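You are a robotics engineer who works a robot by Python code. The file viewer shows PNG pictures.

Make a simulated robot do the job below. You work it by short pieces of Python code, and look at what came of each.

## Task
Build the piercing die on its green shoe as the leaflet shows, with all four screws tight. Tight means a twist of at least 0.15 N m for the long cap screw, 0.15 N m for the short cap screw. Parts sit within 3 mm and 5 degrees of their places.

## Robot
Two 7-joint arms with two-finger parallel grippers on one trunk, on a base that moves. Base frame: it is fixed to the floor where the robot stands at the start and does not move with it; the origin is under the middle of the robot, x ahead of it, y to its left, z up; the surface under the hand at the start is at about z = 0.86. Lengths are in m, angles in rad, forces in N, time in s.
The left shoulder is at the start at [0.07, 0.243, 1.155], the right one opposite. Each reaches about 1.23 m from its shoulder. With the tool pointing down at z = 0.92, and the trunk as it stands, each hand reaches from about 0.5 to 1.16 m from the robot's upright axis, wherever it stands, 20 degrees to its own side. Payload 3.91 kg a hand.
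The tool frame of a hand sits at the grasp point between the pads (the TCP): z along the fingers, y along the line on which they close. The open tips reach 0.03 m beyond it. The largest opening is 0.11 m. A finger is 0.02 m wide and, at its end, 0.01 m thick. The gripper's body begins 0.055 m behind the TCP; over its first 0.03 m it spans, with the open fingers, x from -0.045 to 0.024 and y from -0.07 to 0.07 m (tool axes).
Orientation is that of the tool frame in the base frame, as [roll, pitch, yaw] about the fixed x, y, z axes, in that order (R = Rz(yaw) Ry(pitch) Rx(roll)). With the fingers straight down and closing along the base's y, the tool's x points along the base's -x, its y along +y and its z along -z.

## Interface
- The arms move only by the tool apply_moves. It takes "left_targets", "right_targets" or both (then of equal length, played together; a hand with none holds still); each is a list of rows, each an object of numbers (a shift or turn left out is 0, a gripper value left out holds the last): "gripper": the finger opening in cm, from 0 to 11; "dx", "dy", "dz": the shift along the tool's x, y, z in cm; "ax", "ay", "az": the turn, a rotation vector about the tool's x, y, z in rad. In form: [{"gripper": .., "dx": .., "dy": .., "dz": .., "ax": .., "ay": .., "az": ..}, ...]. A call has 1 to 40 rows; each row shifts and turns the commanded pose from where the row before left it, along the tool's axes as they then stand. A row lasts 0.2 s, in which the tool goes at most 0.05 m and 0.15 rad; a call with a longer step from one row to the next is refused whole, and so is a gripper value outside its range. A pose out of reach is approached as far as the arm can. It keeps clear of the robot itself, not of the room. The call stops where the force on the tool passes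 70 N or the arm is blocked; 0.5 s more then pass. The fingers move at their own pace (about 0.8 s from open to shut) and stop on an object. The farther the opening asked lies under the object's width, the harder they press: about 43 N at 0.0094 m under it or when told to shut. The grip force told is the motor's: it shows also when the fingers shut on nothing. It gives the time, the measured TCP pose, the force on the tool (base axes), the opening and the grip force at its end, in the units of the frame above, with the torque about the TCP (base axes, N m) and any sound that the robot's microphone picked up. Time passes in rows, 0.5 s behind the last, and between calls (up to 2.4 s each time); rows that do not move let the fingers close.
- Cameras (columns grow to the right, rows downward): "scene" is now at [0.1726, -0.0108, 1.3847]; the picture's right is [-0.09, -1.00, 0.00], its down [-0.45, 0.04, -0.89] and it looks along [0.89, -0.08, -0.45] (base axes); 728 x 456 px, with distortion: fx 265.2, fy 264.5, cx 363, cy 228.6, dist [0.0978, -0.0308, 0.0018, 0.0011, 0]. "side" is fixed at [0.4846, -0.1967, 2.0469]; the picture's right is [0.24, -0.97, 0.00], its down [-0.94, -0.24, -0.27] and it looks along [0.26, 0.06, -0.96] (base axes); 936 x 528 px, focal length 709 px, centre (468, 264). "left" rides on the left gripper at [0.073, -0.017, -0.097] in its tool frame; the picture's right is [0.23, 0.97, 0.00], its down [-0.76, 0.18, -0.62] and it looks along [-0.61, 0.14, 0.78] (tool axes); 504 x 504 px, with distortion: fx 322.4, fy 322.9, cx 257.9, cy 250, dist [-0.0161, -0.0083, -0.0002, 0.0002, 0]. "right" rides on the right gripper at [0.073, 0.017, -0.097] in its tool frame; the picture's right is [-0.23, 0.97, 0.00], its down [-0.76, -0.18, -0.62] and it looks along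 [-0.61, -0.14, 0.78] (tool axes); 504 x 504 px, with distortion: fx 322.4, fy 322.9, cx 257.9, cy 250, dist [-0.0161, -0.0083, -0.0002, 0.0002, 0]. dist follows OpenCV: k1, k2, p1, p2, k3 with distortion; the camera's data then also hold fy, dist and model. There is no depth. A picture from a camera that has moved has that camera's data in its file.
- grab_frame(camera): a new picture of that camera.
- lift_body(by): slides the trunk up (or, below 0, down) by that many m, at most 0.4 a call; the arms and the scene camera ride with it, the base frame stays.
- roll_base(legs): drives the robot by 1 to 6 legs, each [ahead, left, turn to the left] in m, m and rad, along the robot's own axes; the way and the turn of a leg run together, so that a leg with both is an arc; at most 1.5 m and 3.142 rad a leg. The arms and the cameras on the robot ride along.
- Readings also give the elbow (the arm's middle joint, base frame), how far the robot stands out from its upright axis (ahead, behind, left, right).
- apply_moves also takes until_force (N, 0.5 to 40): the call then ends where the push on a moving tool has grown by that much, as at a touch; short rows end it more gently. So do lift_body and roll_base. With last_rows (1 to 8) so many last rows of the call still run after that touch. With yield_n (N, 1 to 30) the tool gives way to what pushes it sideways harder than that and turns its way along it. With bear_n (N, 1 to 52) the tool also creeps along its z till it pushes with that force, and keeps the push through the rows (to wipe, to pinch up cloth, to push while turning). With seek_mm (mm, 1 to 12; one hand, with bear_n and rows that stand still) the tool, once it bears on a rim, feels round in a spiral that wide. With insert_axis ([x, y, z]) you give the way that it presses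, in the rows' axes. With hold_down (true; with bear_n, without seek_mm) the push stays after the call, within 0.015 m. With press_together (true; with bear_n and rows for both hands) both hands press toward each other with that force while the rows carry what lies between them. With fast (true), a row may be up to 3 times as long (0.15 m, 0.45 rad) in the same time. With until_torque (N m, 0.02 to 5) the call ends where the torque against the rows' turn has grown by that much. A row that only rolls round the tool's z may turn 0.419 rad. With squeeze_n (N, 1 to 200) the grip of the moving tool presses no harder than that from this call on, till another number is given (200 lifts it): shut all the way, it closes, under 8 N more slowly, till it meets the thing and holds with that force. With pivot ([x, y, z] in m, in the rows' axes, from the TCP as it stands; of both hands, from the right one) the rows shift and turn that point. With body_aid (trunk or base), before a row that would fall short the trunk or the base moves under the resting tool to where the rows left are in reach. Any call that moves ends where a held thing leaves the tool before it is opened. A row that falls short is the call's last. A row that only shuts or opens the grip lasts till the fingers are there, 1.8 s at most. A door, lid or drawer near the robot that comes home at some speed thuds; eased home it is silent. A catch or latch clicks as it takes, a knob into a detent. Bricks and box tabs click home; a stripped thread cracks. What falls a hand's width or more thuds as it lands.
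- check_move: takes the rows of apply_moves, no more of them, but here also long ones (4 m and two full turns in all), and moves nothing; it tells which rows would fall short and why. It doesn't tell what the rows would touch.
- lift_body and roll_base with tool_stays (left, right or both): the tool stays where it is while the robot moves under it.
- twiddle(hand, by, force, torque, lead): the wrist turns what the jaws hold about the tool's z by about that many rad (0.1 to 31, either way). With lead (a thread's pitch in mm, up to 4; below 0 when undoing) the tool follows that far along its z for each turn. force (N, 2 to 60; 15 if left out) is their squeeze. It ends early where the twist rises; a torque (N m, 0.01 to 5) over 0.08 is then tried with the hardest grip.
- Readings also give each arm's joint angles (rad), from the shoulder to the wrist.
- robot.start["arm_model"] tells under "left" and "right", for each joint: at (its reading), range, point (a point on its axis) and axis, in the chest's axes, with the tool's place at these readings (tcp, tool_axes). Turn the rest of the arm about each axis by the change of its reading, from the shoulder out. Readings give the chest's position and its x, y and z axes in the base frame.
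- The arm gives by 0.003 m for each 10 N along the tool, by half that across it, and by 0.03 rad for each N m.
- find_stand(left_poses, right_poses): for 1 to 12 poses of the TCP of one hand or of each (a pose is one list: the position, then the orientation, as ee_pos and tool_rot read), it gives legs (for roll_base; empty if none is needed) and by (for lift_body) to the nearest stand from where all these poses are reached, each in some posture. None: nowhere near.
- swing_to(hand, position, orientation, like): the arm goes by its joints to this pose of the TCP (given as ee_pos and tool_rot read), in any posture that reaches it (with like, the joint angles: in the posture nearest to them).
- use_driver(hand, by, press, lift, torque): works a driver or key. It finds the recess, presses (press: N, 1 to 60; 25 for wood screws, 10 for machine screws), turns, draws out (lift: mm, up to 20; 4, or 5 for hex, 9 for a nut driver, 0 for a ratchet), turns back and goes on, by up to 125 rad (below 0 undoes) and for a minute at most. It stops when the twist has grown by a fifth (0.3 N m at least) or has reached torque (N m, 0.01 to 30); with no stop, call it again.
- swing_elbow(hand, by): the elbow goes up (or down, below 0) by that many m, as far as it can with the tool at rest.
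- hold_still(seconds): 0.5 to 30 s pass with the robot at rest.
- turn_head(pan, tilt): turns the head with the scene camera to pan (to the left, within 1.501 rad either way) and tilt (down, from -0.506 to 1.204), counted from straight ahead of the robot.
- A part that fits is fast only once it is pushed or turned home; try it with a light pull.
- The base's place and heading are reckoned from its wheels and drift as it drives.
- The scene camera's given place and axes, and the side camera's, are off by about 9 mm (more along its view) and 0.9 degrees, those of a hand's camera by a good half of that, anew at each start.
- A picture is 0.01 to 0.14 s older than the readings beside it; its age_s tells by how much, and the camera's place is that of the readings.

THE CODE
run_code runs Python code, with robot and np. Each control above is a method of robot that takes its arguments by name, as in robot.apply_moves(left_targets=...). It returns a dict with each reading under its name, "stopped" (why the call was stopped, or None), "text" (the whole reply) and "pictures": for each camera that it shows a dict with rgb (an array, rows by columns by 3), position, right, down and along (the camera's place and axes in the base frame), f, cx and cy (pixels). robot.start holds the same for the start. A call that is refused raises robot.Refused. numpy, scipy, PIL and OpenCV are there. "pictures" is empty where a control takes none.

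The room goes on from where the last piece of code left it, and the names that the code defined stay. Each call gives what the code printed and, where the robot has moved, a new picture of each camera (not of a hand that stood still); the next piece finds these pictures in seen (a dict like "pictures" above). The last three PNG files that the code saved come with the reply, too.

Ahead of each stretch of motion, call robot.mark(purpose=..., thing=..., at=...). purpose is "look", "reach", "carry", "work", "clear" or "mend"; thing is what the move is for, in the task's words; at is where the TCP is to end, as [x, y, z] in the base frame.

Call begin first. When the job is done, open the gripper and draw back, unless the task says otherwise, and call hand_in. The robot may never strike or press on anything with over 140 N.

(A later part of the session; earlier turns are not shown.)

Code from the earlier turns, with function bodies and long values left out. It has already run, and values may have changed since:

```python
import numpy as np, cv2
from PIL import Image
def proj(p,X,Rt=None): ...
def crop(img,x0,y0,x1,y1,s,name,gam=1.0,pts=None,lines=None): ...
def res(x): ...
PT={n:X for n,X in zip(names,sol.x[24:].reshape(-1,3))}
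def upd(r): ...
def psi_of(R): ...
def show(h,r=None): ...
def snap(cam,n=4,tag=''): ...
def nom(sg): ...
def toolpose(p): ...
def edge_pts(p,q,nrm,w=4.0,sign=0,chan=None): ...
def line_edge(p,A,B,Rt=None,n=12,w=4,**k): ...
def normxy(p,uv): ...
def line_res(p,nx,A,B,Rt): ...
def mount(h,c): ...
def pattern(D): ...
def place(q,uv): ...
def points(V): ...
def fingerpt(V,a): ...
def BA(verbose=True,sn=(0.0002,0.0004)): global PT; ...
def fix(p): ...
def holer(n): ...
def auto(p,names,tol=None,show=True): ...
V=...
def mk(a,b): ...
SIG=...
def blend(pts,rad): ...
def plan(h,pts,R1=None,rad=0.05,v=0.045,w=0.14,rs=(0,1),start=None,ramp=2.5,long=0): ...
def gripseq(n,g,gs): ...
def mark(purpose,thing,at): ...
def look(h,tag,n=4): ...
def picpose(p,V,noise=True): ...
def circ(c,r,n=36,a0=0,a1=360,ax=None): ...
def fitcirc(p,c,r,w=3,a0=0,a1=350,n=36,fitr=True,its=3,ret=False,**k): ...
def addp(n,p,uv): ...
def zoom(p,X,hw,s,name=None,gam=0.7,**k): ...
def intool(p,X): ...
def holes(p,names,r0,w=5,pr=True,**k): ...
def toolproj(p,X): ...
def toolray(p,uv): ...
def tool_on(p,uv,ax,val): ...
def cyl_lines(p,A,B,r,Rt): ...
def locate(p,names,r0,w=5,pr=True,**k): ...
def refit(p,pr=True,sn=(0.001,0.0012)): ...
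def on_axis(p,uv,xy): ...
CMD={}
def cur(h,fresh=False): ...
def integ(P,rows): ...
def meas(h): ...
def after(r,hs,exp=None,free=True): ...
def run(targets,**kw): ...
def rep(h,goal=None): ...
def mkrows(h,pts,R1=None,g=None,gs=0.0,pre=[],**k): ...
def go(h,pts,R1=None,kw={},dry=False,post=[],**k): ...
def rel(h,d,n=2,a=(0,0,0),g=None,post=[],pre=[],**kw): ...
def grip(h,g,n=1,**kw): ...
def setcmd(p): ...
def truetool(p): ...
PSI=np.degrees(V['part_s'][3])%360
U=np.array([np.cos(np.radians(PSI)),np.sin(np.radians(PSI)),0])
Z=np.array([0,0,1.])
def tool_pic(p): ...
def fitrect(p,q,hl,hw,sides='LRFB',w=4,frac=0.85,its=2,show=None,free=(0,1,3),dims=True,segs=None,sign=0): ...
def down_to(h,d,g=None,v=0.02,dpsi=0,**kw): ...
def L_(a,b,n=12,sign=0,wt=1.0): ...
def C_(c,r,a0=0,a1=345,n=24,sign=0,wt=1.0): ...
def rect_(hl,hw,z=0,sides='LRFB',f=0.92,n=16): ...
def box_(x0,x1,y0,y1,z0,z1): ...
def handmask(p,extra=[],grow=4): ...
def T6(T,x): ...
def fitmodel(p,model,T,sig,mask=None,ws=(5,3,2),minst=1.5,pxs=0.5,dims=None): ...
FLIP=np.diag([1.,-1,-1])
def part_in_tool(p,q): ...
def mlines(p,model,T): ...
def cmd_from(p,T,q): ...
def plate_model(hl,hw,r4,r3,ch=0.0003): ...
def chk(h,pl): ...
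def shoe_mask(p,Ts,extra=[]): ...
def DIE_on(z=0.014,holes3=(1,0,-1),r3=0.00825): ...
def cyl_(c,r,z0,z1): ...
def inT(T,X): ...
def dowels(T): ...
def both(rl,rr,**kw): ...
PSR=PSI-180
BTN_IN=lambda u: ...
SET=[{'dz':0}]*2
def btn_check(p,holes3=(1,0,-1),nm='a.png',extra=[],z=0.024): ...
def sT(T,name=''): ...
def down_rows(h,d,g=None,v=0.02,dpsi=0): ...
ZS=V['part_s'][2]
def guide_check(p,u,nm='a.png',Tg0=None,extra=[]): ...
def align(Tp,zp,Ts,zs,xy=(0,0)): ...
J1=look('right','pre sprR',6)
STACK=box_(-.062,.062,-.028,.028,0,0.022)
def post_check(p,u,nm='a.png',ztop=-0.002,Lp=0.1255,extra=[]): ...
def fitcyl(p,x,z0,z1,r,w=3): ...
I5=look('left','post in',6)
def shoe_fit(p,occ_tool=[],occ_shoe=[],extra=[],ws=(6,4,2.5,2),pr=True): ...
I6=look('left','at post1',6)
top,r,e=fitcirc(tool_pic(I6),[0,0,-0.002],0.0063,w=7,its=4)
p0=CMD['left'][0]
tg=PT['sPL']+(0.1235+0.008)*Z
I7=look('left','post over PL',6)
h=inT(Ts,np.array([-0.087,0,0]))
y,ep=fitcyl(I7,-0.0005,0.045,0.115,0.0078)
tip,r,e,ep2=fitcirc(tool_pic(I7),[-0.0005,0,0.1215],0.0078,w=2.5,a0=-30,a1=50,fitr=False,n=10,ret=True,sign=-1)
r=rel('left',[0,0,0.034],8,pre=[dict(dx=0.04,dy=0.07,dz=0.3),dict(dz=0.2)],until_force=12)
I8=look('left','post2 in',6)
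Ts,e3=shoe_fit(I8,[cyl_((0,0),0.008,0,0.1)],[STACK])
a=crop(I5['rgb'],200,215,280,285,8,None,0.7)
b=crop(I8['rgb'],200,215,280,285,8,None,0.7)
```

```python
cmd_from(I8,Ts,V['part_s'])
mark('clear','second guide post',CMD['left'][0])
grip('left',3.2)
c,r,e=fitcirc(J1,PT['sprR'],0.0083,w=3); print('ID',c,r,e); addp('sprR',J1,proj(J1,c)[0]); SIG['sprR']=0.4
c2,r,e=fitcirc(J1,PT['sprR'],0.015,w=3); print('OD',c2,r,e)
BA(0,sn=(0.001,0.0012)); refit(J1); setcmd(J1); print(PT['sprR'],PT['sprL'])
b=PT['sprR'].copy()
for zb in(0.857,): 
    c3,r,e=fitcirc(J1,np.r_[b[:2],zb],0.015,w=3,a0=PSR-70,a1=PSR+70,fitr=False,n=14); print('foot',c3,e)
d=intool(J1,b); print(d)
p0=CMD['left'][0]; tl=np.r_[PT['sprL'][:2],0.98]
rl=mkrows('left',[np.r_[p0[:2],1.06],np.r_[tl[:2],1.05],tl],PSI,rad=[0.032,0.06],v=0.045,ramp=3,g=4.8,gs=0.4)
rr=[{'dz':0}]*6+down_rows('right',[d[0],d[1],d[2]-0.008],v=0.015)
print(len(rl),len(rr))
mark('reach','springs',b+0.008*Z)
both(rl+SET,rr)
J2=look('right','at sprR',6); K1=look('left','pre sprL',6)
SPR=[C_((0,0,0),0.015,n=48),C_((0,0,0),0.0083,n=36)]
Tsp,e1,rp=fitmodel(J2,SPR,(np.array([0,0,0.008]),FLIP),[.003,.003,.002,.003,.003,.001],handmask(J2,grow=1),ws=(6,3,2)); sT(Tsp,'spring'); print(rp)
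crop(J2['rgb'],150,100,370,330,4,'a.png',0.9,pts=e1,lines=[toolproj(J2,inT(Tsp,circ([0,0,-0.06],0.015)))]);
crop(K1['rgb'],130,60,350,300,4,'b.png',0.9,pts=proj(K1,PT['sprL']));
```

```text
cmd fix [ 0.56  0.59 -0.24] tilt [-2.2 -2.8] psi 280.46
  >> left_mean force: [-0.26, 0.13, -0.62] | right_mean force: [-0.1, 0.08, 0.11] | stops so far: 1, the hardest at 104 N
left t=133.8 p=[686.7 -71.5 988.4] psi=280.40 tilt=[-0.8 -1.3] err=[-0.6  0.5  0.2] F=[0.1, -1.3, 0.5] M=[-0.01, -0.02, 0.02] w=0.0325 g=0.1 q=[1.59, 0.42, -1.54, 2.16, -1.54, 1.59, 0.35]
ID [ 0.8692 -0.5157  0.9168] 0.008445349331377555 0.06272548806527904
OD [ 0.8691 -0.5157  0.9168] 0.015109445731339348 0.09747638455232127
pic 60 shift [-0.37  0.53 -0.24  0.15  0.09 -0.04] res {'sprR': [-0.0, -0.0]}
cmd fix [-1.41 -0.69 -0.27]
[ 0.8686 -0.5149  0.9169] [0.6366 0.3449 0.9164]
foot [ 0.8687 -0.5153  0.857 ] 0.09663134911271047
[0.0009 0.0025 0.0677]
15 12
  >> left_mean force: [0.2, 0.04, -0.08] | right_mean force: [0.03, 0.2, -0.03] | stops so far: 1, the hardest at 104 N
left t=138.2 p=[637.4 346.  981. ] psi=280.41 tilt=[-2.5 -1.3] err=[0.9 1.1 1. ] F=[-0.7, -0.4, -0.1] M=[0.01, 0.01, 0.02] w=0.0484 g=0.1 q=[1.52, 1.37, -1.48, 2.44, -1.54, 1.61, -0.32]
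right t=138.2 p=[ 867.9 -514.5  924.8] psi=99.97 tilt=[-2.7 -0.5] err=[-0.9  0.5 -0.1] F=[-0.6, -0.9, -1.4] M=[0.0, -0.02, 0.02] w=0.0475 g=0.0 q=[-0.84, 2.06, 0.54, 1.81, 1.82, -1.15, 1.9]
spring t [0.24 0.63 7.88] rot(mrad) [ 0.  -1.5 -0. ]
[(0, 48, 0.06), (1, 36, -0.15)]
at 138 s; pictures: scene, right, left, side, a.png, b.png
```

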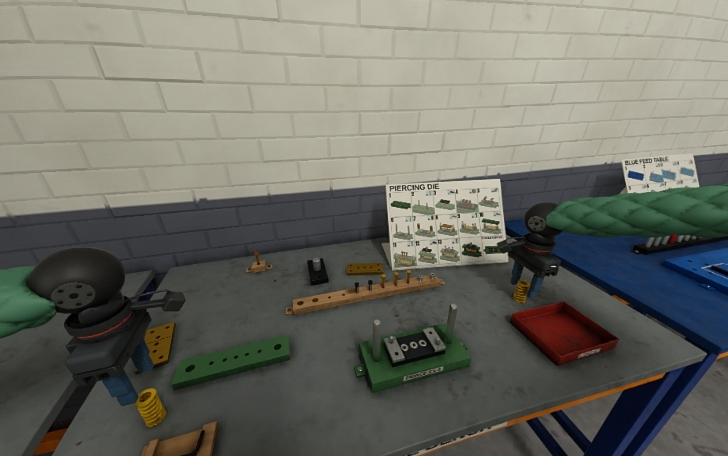

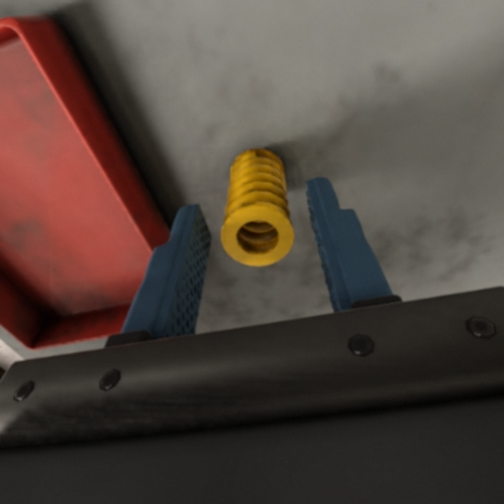

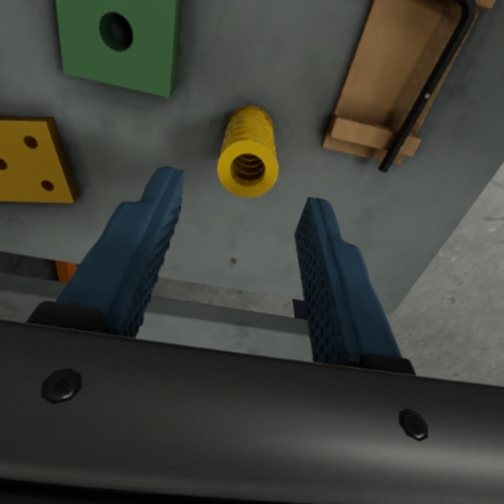

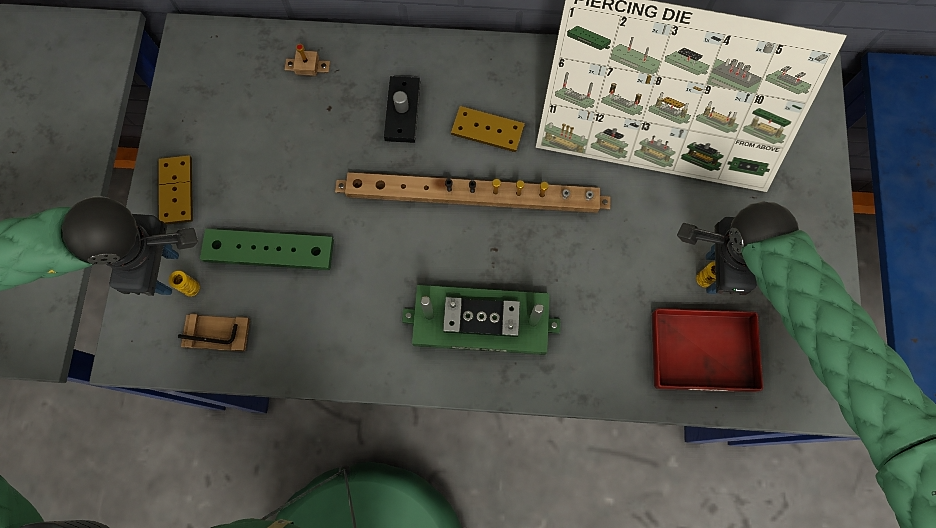

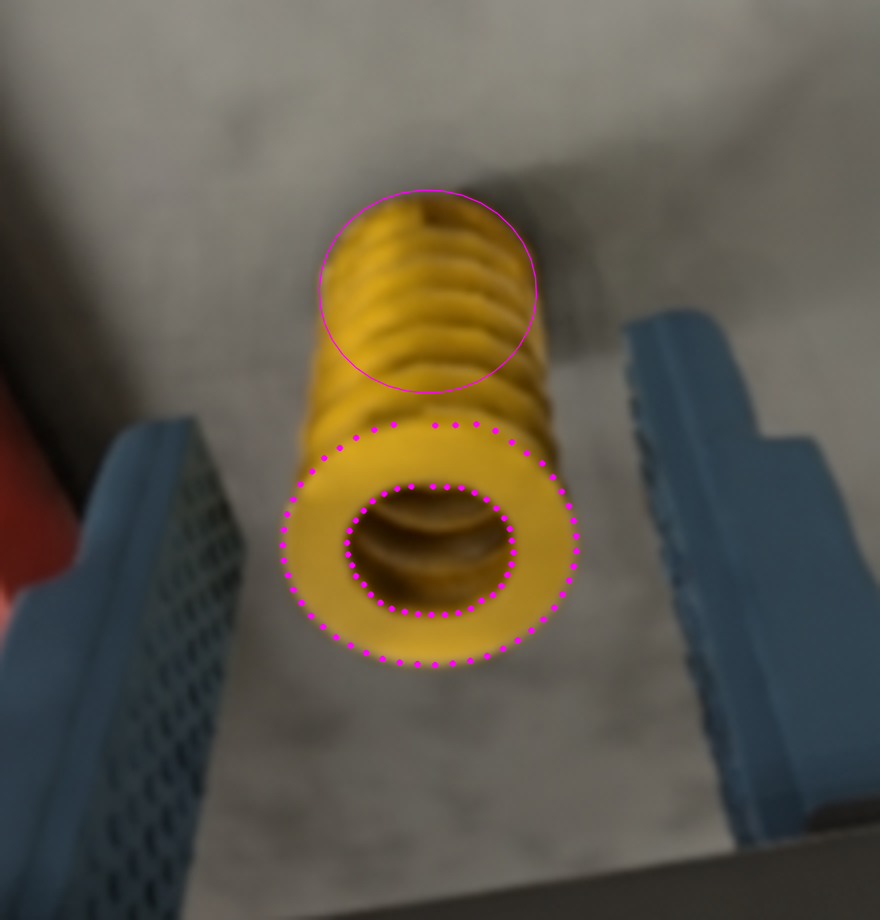

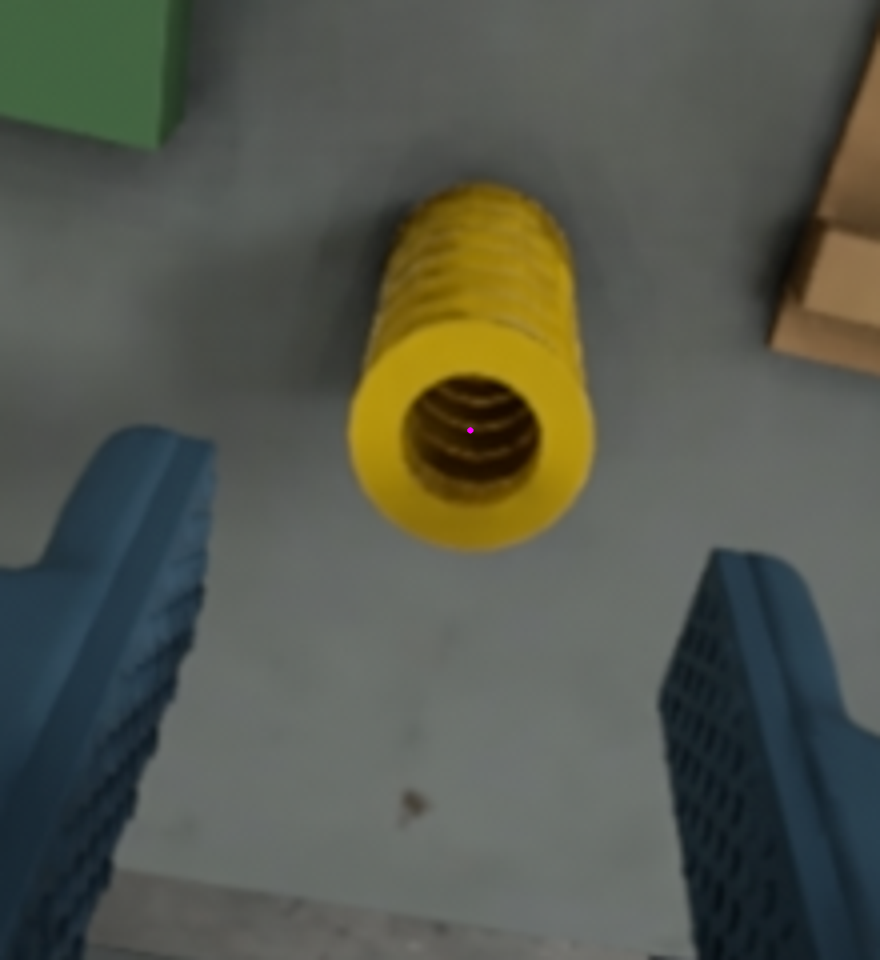

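```python
rel('right',[0.0002,0.001,0],1,post=[{'gripper':0}])
p0=CMD['right'][0]; tg=PT['sPR']+(0.104+0.067+0.009)*Z
mark('carry','right spring',tg)
go('right',[np.r_[p0[:2]+[-0.01,0.01],1.0],np.r_[tg[:2]+[0.03,-0.055],1.09],np.r_[tg[:2],1.09],tg],PSR,rad=[0.05,0.05,0.015],v=0.042,ramp=3,post=SET)
J3=look('right','spr over PR',6)
def spring_check(p,u,nm='a.png',extra=[]):
    Tsp,e1,rp=fitmodel(p,SPR,(np.array([0,0,0.008]),FLIP),[.003,.003,.001,.003,.003,.001],handmask(p,grow=1),ws=(5,3,2)); sT(Tsp,'spring'); print(rp)
    foot,r,e,ep=fitcirc(tool_pic(p),inT(Tsp,np.array([0,0,-0.059])),0.015,w=3,a0=-70,a1=70,fitr=False,n=16,ret=True,chan=(1,0.3,-1.3),sign=-1); print('foot',np.round(foot*1000,2),round(e,2))
    Ts,e3=shoe_fit(p,[inT(Tsp,cyl_((0,0),0.0155,0,-0.06))],[STACK,cyl_((0.087,0),0.008,0,0.104),cyl_((-0.087,0),0.008,0,0.104)]+extra)
    h=inT(Ts,np.array([u,0,0.104])); print('post top',np.round(h*1000,2))
    a=crop(p['rgb'],100,0,400,340,3,None,0.8,pts=np.vstack([e1,e3])); b=crop(p['rgb'],200,80,310,284,5,None,0.7,pts=ep,lines=[toolproj(p,inT(Ts,circ([u,0,0],0.0079)))]+[toolproj(p,np.array(l)) for l in cyl_lines(p,inT(Ts,np.array([u,0,0])),inT(Ts,np.array([u,0,0.05])),0.0079,mount(p['cam'],V['m'+p['cam']]))])
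    Image.fromarray(np.hstack([a,b])).save(nm); return Tsp,foot,h,Ts
Tsp,foot,h,Ts=spring_check(J3,0.087)
```

```text
>> stops so far: 1, the hardest at 104 N
right t=139.1 p=[ 867.4 -515.7  924.9] psi=99.98 tilt=[-3.  -0.1] err=[-2.  -1.3 -0. ] F=[-0.3, -0.4, 0.1] M=[-0.01, 0.01, -0.03] w=0.0285 g=43.1 q=[-0.84, 2.07, 0.54, 1.81, 1.82, -1.15, 1.9]
  >> left_mean force: [-0.06, 0.0, 0.16] | right_mean force: [0.18, -0.08, -1.07] | stops so far: 1, the hardest at 104 N
right t=143.0 p=[ 718.5 -243.8 1065.5] psi=100.01 tilt=[-2.6 -0.4] err=[ 1.  -1.1  0.3] F=[0.4, -0.3, -0.8] M=[0.0, -0.02, -0.01] w=0.0284 g=43.2 q=[-0.63, 2.28, 0.7, 2.27, 1.97, -1.18, 2.46]
spring t [ 0.04 -0.13  7.79] rot(mrad) [-0.6 -0.8 -0. ]
[(0, 28, -0.17), (1, 36, -0.01)]
foot [-0.33  0.33 66.79] 0.13
prior t [ 88.28  -0.76 180.3 ] rot(mrad) [-2.6 -0.  -4.6]
shoe t [ 88.04  -1.06 179.6 ] rot(mrad) [-2.6  0.  -4.6]
[(1, 12, 0.0), (2, 14, -0.01), (3, 11, -0.03)]
post top [ 1.04 -0.93 75.6 ]
at 143 s; pictures: scene, right, side, a.png
```

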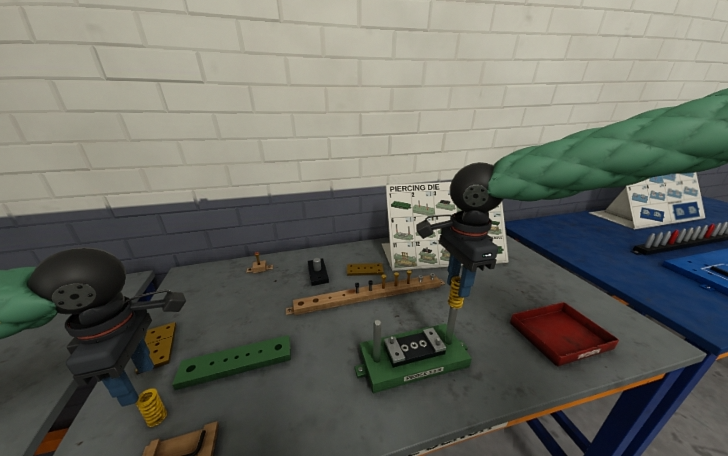

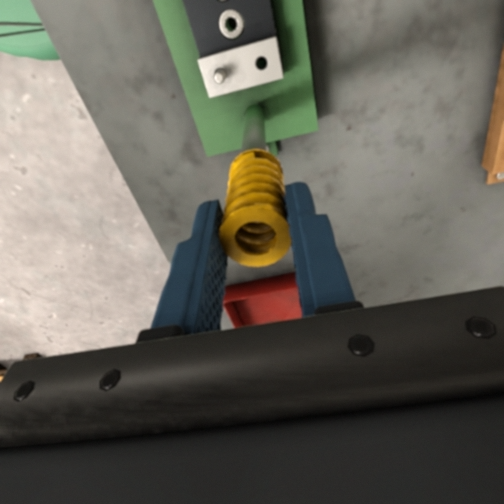

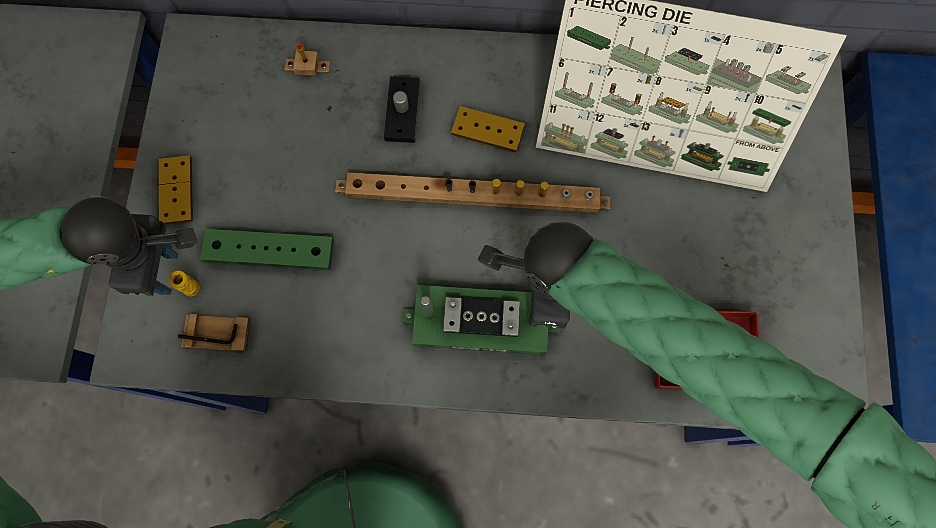

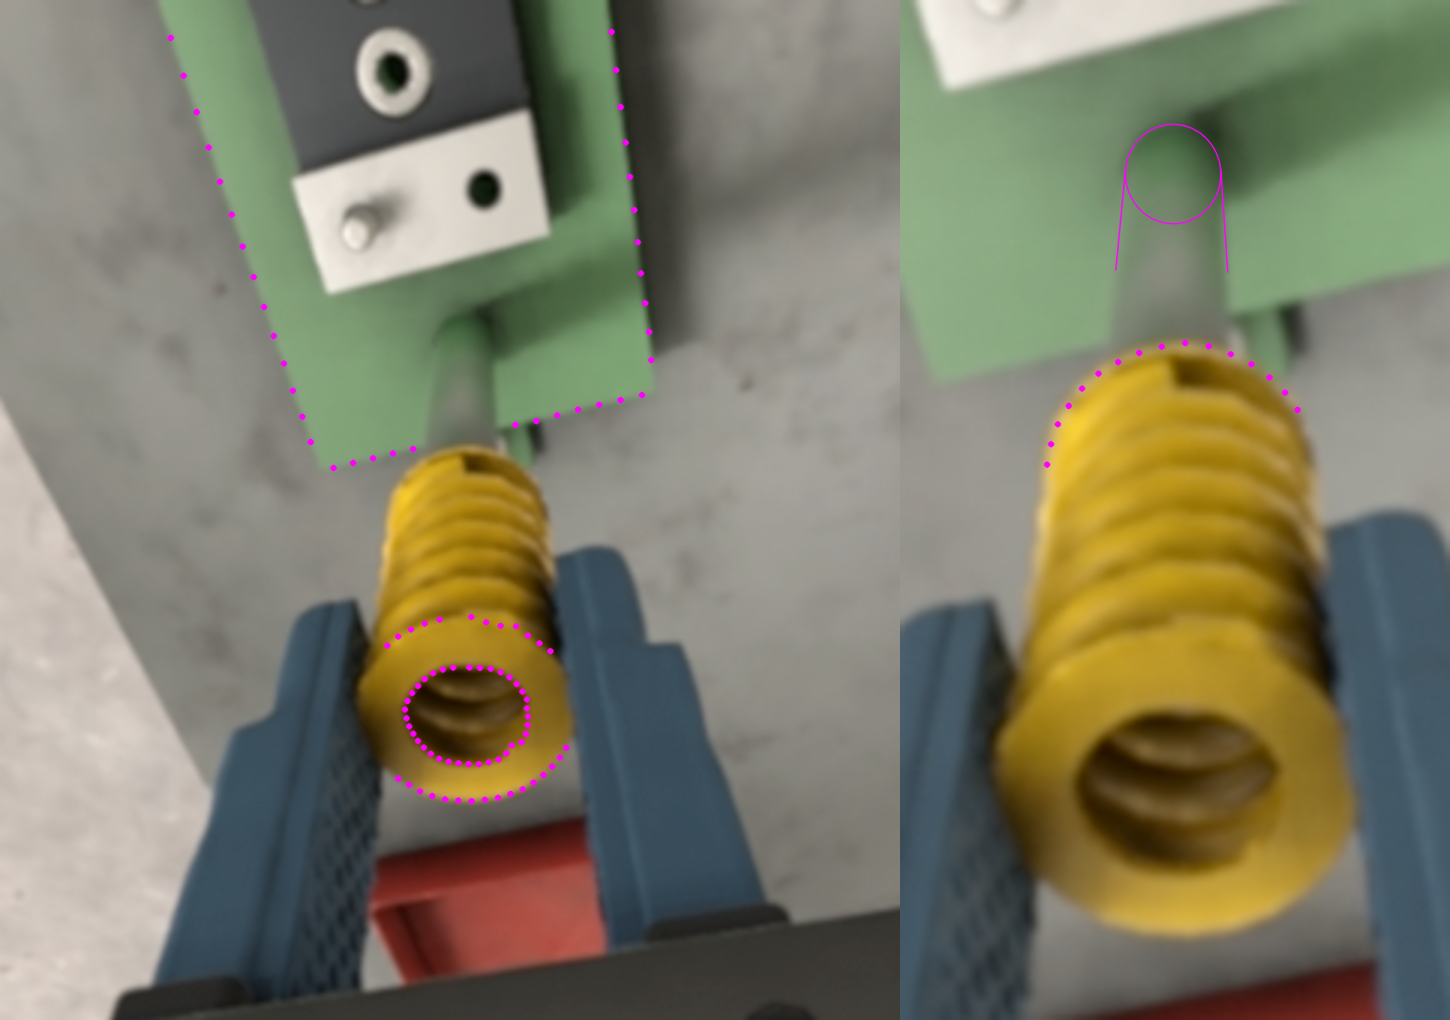

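```python
cmd_from(J3,Ts,V['part_s'])
mark('carry','right spring',PT['sPR']+0.067*Z)
r=rel('right',[0,0,0.112],22,pre=[dict(dx=0.115,dy=-0.11,dz=0.3),dict(dz=0.2)],until_force=7)
J4=look('right','spr down',6)
Ts,e3=shoe_fit(J4,[cyl_((0,0),0.0155,0.008,0.068)],[STACK,cyl_((0.087,0),0.008,0,0.104),cyl_((-0.087,0),0.008,0,0.104)]); print(inT(Ts,np.array([0.087,0,0])))
crop(J4['rgb'],100,0,400,340,3.5,'a.png',0.8,pts=e3);
```

```text
cmd fix [ 0.87 -0.38 -0.52] tilt [-2.5 -0.5] psi 100.01
  >> stops so far: 1, the hardest at 104 N | stopped in row 24 (right hand): the force on the tool changed by as much as was asked; the commanded pose now lies on the row's line, as far along as the tool got
right t=148.4 p=[ 716.2 -242.   953.1] psi=100.07 tilt=[-5.7 -1.9] err=[-1.1  0.6  5.3] F=[-0.5, 0.0, 0.9] M=[-0.03, -0.01, 0.01] w=0.0284 g=43.0 q=[-0.79, 2.32, 0.62, 2.3, 1.77, -1.01, 2.57]
prior t [86.13  1.15 67.84] rot(mrad) [-6.   0.9 -3.6]
shoe t [86.8   0.18 68.16] rot(mrad) [-6.   1.1 -3.7]
[(1, 3, -0.01), (2, 14, 0.01), (3, 11, 0.0)]
[-0.0002  0.0005  0.0683]
at 148 s; pictures: scene, right, side, a.png
```

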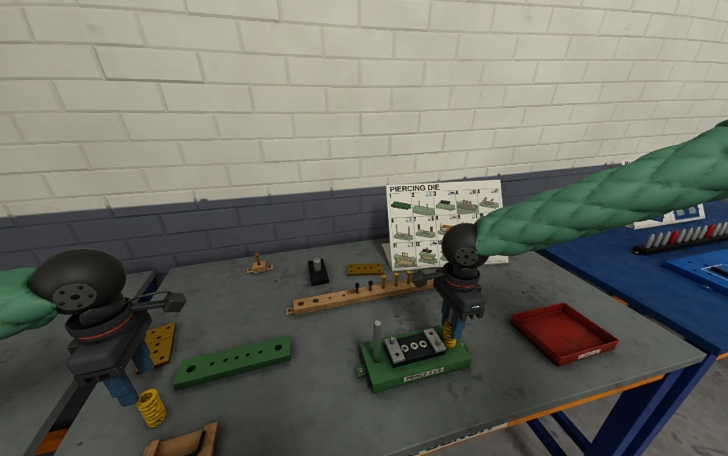

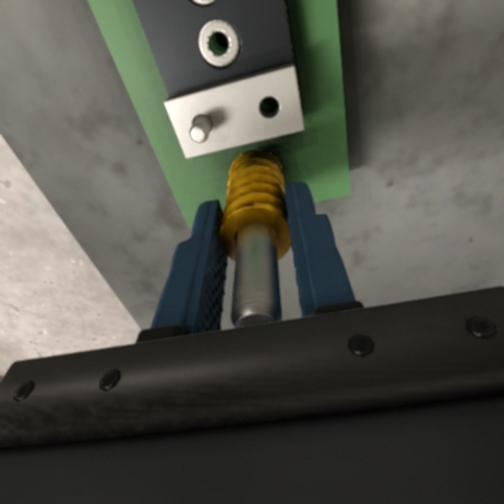

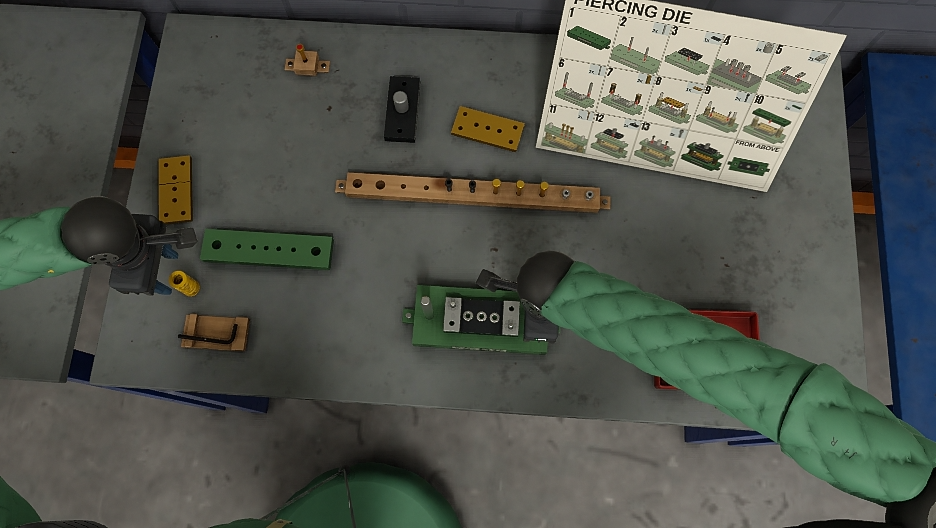

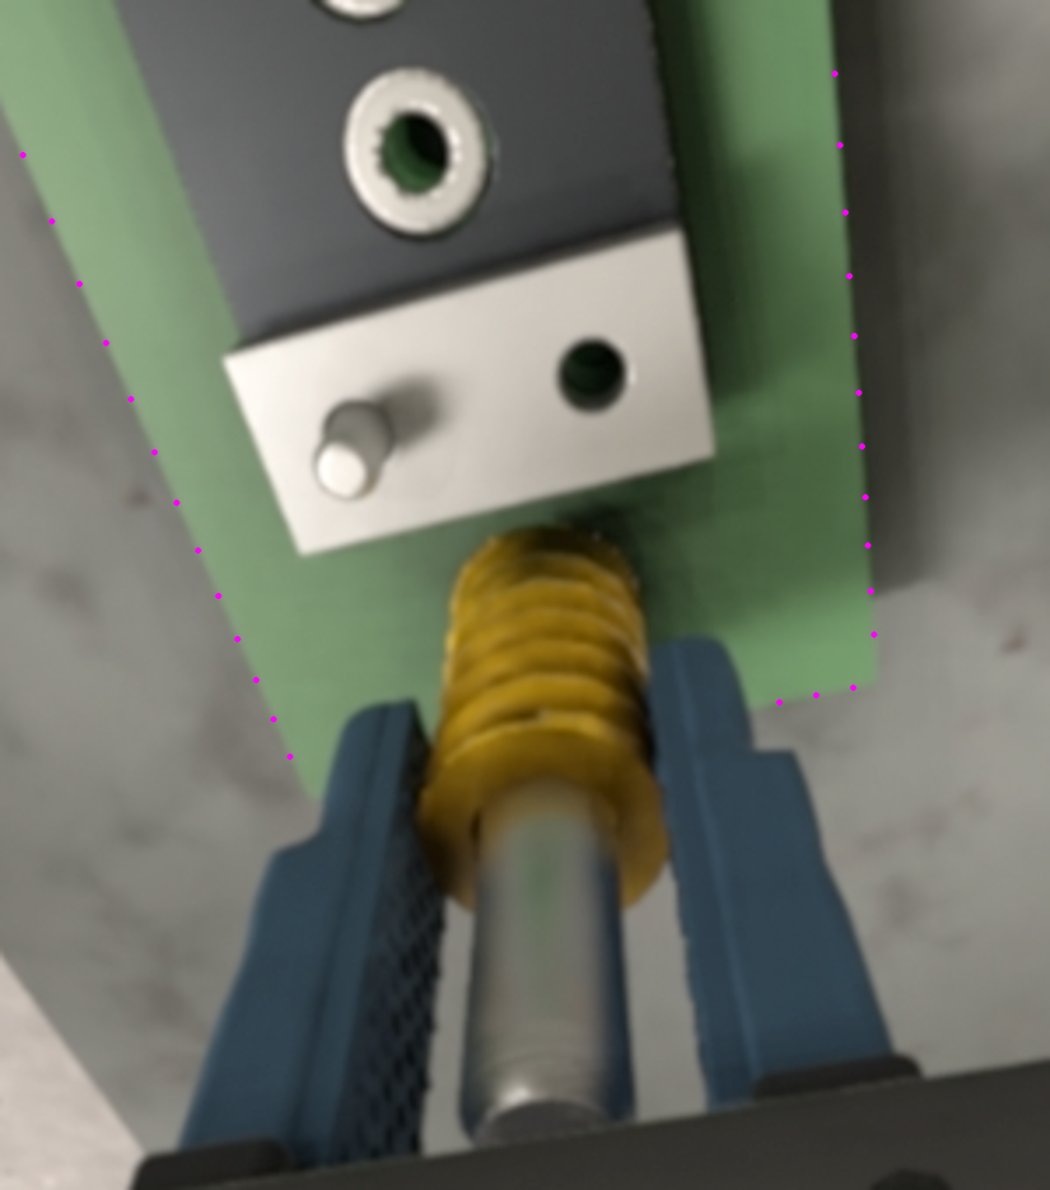

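```python
cmd_from(J4,Ts,V['part_s'])
tr=np.array([0.76,-0.53,1.07])
mark('clear','right spring',tr)
grip('right',4.6)
c,r,e=fitcirc(K1,PT['sprL'],0.015,w=4); print('OD',c,r,e); addp('sprL',K1,proj(K1,c)[0]); SIG['sprL']=0.4
holes(K1,['tPL'],0.008,w=4,sign=1); holes(K1,['cFL','cFR'],0.0042,w=4,sign=1)
BA(0,sn=(0.001,0.0012)); refit(K1); setcmd(K1); print(PT['sprL'],V['part_t'])
d=intool(K1,PT['sprL']); print(d)
p0=CMD['right'][0]
rr=mkrows('right',[p0+0.06*U+0.04*Z,tr],PSR,rad=0.05,v=0.04,ramp=3)
rl=[{'dz':0}]*4+down_rows('left',[d[0],d[1],d[2]-0.008],v=0.015)
print(len(rl),len(rr))
mark('reach','left spring (right hand draws back)',PT['sprL']+0.008*Z)
both(rl+SET,rr)
K2=look('left','at sprL',6)
Tsp,e1,rp=fitmodel(K2,SPR,(np.array([0,0,0.008]),FLIP),[.003,.003,.002,.003,.003,.001],handmask(K2,grow=1),ws=(6,3,2)); sT(Tsp,'spring'); print(rp)
crop(K2['rgb'],130,100,350,330,4,'a.png',0.9,pts=e1,lines=[toolproj(K2,inT(Tsp,circ([0,0,-0.06],0.015)))]);
```

```text
cmd fix [-0.04  0.16  0.34] tilt [-5.7 -2.1] psi 100.07
  >> left_mean force: [0.01, 0.33, -0.07] | right_mean force: [0.41, -0.06, 0.11] | stops so far: 1, the hardest at 104 N
right t=149.0 p=[ 716.3 -241.9  952.9] psi=100.07 tilt=[-6.1 -3.1] err=[-1.   0.6 -0.5] F=[-0.6, 0.7, 0.3] M=[0.02, 0.01, 0.0] w=0.0453 g=0.0 q=[-0.79, 2.32, 0.61, 2.3, 1.77, -1.01, 2.57]
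OD [0.6359 0.3462 0.9164] 0.015043614265459849 0.10695492635204662
tPL off [-0.38  1.09  0.  ] dia 16.48 rms 0.05
cFL off [-0.44  1.49  0.  ] dia 7.94 rms 0.03
cFR off [-0.42  1.42  0.  ] dia 8.00 rms 0.04
pic 69 shift [ 0.44 -0.82 -0.41 -0.2  -0.15 -0.36] res {'tPL': [0.0, 0.0], 'sprL': [0.0, -0.1], 'cFL': [-0.0, -0.0], 'cFR': [-0.0, -0.0]}
cmd fix [ 1.01 -0.15  0.16]
[0.6365 0.345  0.9167] [ 0.7332  0.2353  0.875  -1.3917]
[-0.0001  0.0013  0.0639]
10 11
  >> stops so far: 1, the hardest at 104 N
left t=152.3 p=[634.6 345.9 925.1] psi=280.35 tilt=[ 0.1 -0.3] err=[-2.   0.9  0.4] F=[-0.4, -0.4, -1.1] M=[0.0, 0.0, -0.03] w=0.0484 g=0.0 q=[1.44, 1.37, -1.52, 2.44, -1.66, 1.53, -0.32]
right t=152.3 p=[ 761.4 -528.2 1069.6] psi=100.69 tilt=[ 3.6 -0.8] err=[ 1.4  1.8 -0.4] F=[-0.2, -0.4, -0.5] M=[0.0, -0.01, 0.0] w=0.0453 g=0.1 q=[-0.39, 1.86, 0.43, 2.01, 1.82, -1.48, 1.93]
spring t [-0.18 -0.98  7.82] rot(mrad) [ 0.4 -1.6  0. ]
[(0, 48, -0.01), (1, 36, -0.22)]
at 152 s; pictures: scene, right, left, side, a.png
```

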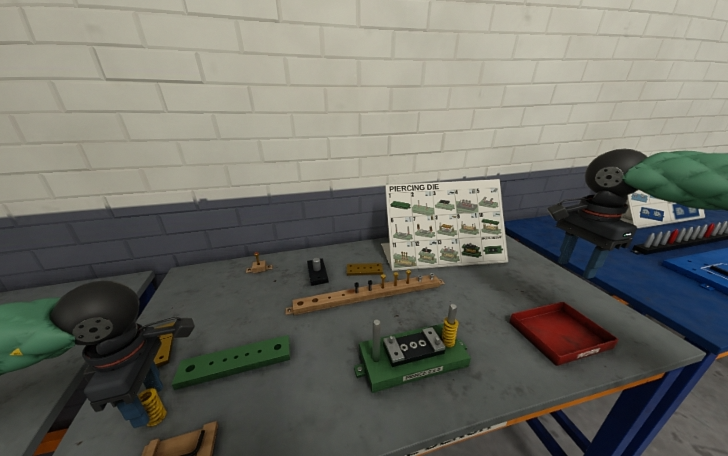

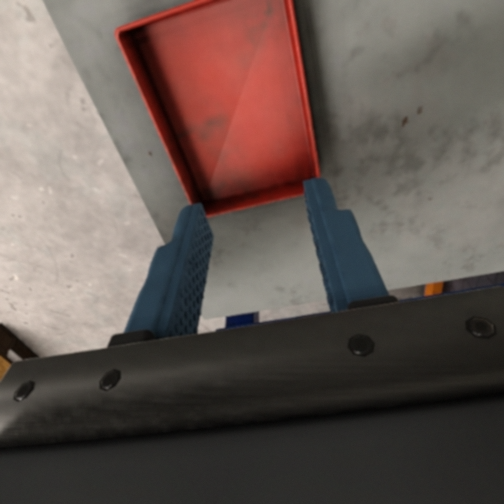

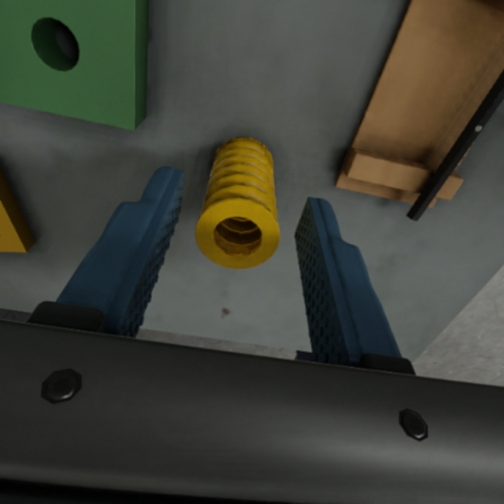

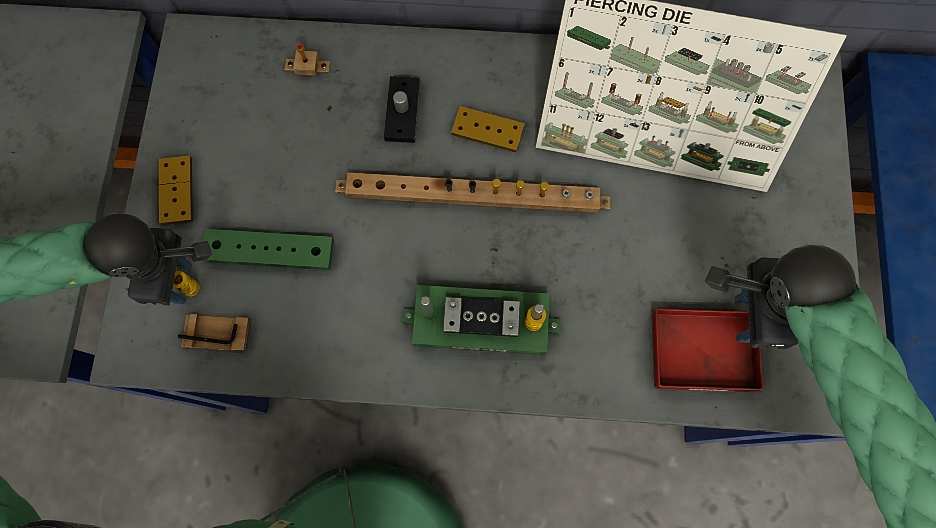

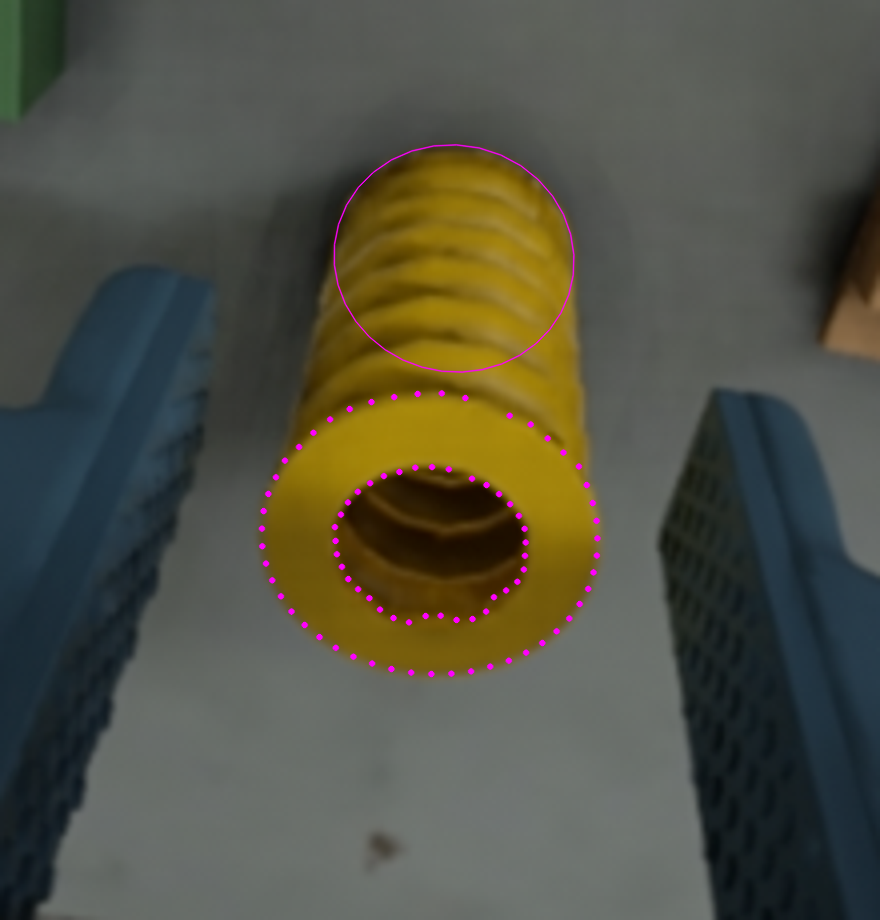

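```python
print(np.round(CMD['left'][0],4),psi_of(CMD['left'][1]))
mark('reach','left spring',CMD['left'][0])
r=rel('left',[0,-0.0011,0],1,post=[{'gripper':0}])
```

```text
[0.6358 0.3454 0.9248] 280.354641451328
  >> stops so far: 1, the hardest at 104 N
left t=153.5 p=[636.4 343.5 925.1] psi=280.40 tilt=[-3.3 -0.4] err=[-0.5 -2.1  0.2] F=[-0.1, 0.1, 0.2] M=[-0.01, 0.01, 0.0] w=0.0289 g=43.0 q=[1.44, 1.37, -1.52, 2.44, -1.66, 1.53, -0.32]
at 154 s; pictures: scene, left, side
```

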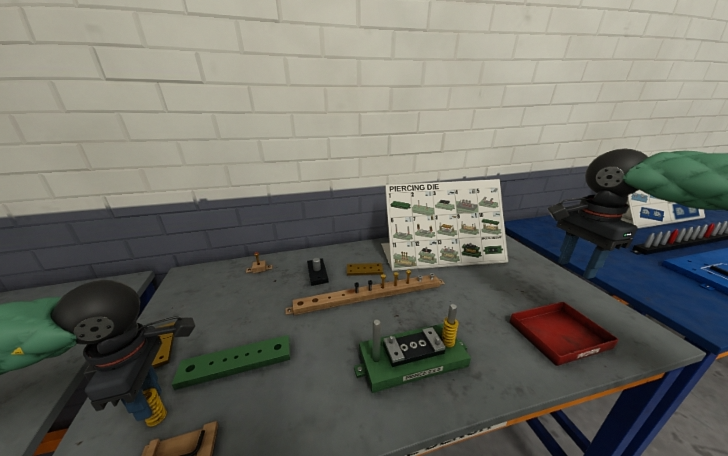

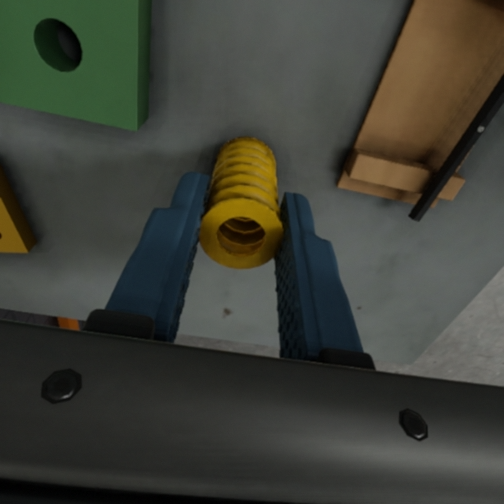

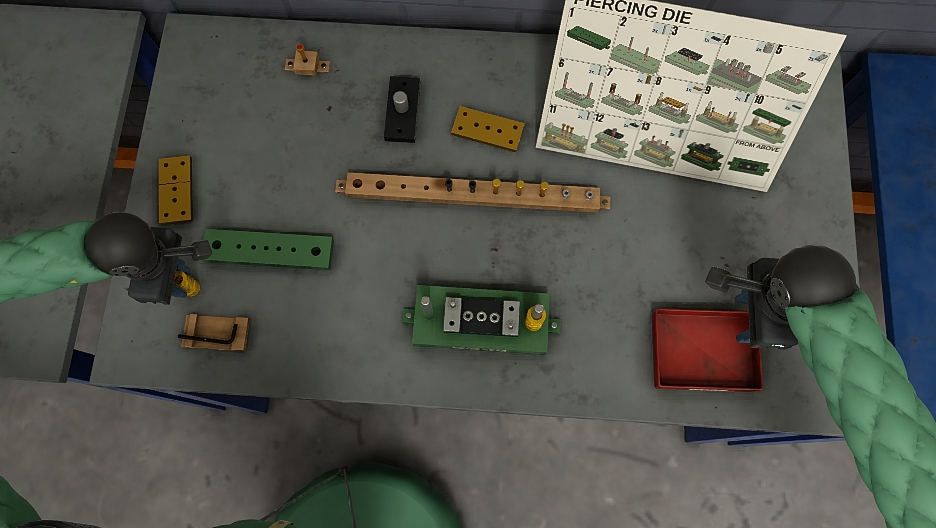

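```python
p0=cur('left')[0]; T=PT['sPL']+(0.104+0.067+0.009)*Z
mark('carry','left spring',PT['sPL']+0.068*Z)
a=p0+np.array([0,0,0.09]); b=T+0.03*Z-0.05*U
r=go('left',[a,b,T+0.012*Z,T],PSI,rad=[0.07,0.04,0.01],post=SET)
p=look('left','spring L over post')
Tsp,foot,h,Ts=spring_check(p,-0.087)
```

```text
>> left_mean force: [0.21, 0.06, -0.8] | right_mean force: [-0.01, 0.18, 0.56] | stops so far: 1, the hardest at 104 N
left t=157.0 p=[ 687.6  -72.  1068.1] psi=280.39 tilt=[-1.3 -1.9] err=[ 1.2 -0.6  2.9] F=[-0.5, 0.5, -2.0] M=[0.0, 0.0, 0.0] w=0.0289 g=42.9 q=[1.68, 0.42, -1.46, 2.14, -1.41, 1.65, 0.34]
spring t [0.46 0.03 7.21] rot(mrad) [-0.5 -0.1 -0. ]
[(0, 29, 0.01), (1, 36, 0.05)]
foot [ 0.45 -0.12 66.21] 0.11
prior t [ 85.94   0.95 183.02] rot(mrad) [ 1.6 -1.6  2. ]
shoe t [ 85.84   0.1  181.72] rot(mrad) [ 1.7 -1.5  1.9]
[(0, 8, 0.02), (2, 13, -0.0), (3, 10, -0.02)]
post top [-1.    0.11 77.58]
at 157 s; pictures: scene, left, side, a.png
```

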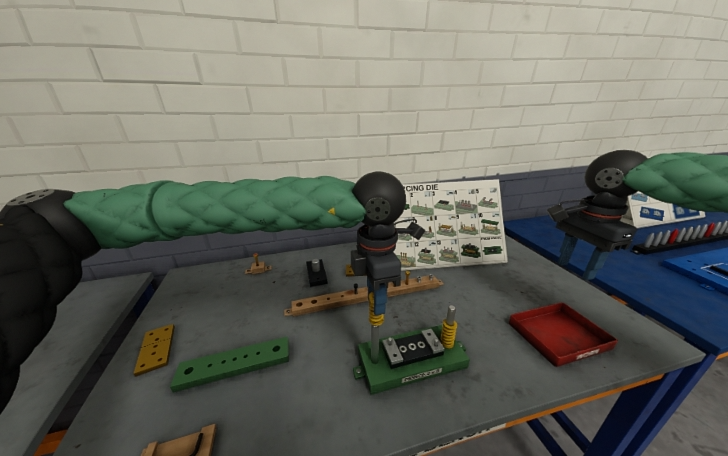

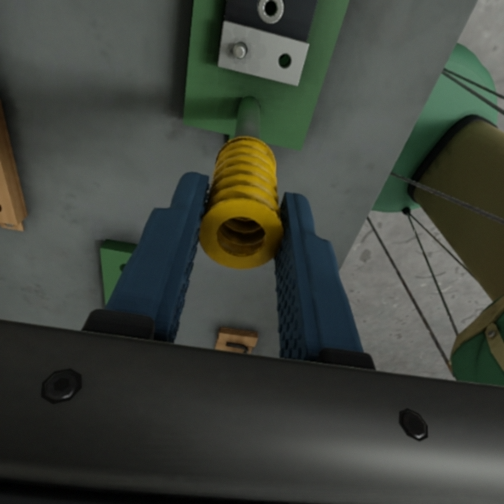

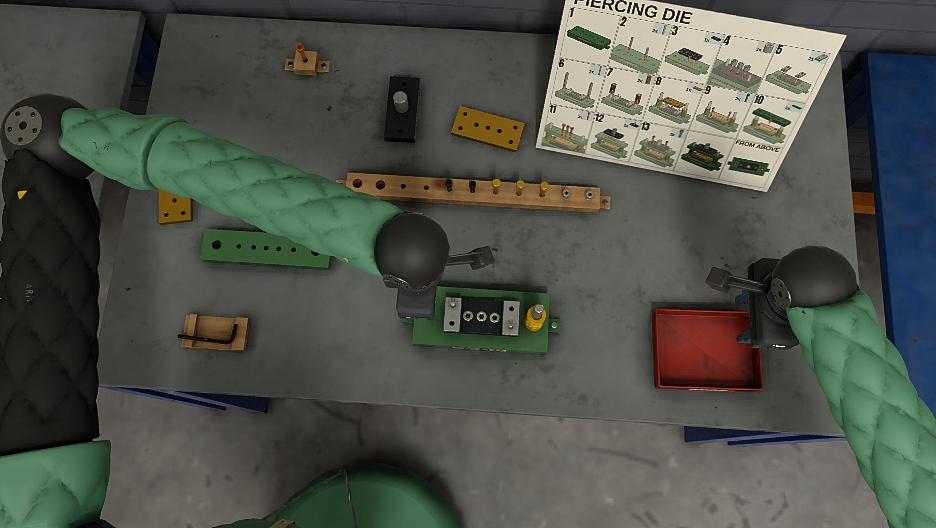

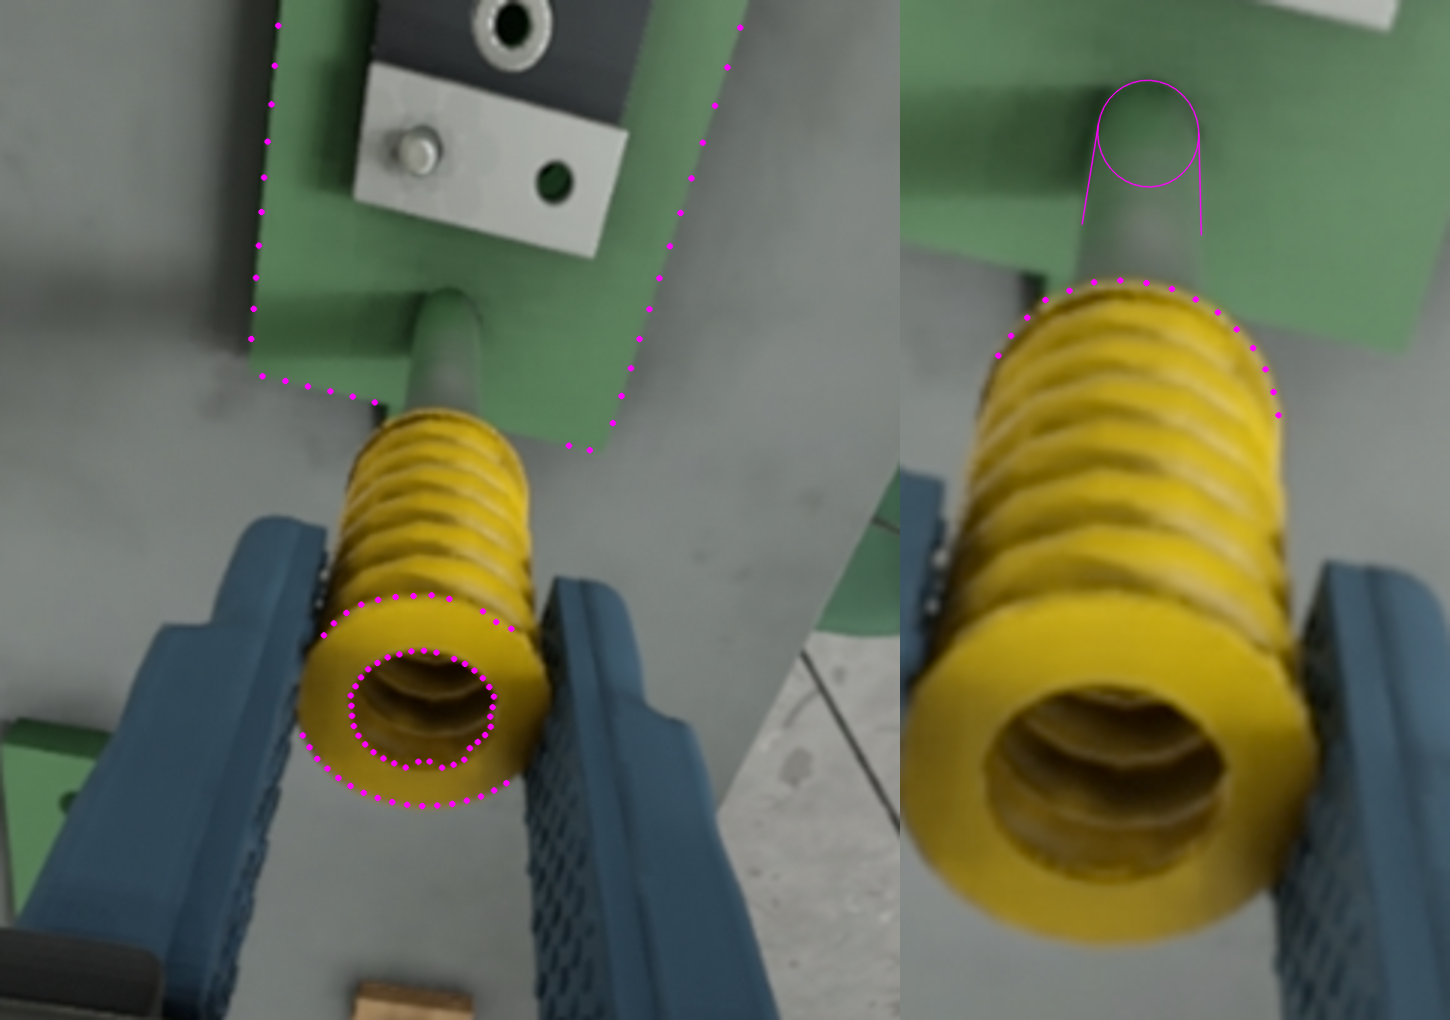

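```python
cmd_from(p,Ts,V['part_s'])
d=(h-foot)*100
r=rel('left',[0,0,0.114],22,pre=[dict(dx=d[0]*.6,dy=d[1]*.6,dz=0.15),dict(dx=d[0]*.4,dy=d[1]*.4,dz=0.15)],until_force=7)
print(r['stopped'], (meas('left')[0][2]-ZS)*1000)
```

```text
cmd fix [-0.08 -0.6   0.44] tilt [-1.4 -1.8] psi 280.38
  >> stops so far: 1, the hardest at 104 N | stopped in row 24 (left hand): the force on the tool changed by as much as was asked; the commanded pose now lies on the row's line, as far along as the tool got
left t=162.8 p=[688.1 -71.9 951.4] psi=280.44 tilt=[ 0.4 -1.2] err=[ 1.8 -0.9  1.6] F=[1.3, 1.1, -0.7] M=[-0.03, 0.01, -0.02] w=0.0289 g=43.2 q=[1.55, 0.42, -1.57, 2.16, -1.61, 1.57, 0.34]
stopped in row 24 (left hand): the force on the tool changed by as much as was asked; the commanded pose now lies on the row's line, as far along as the tool got 66.25706802770304
at 163 s; pictures: scene, left, side
```

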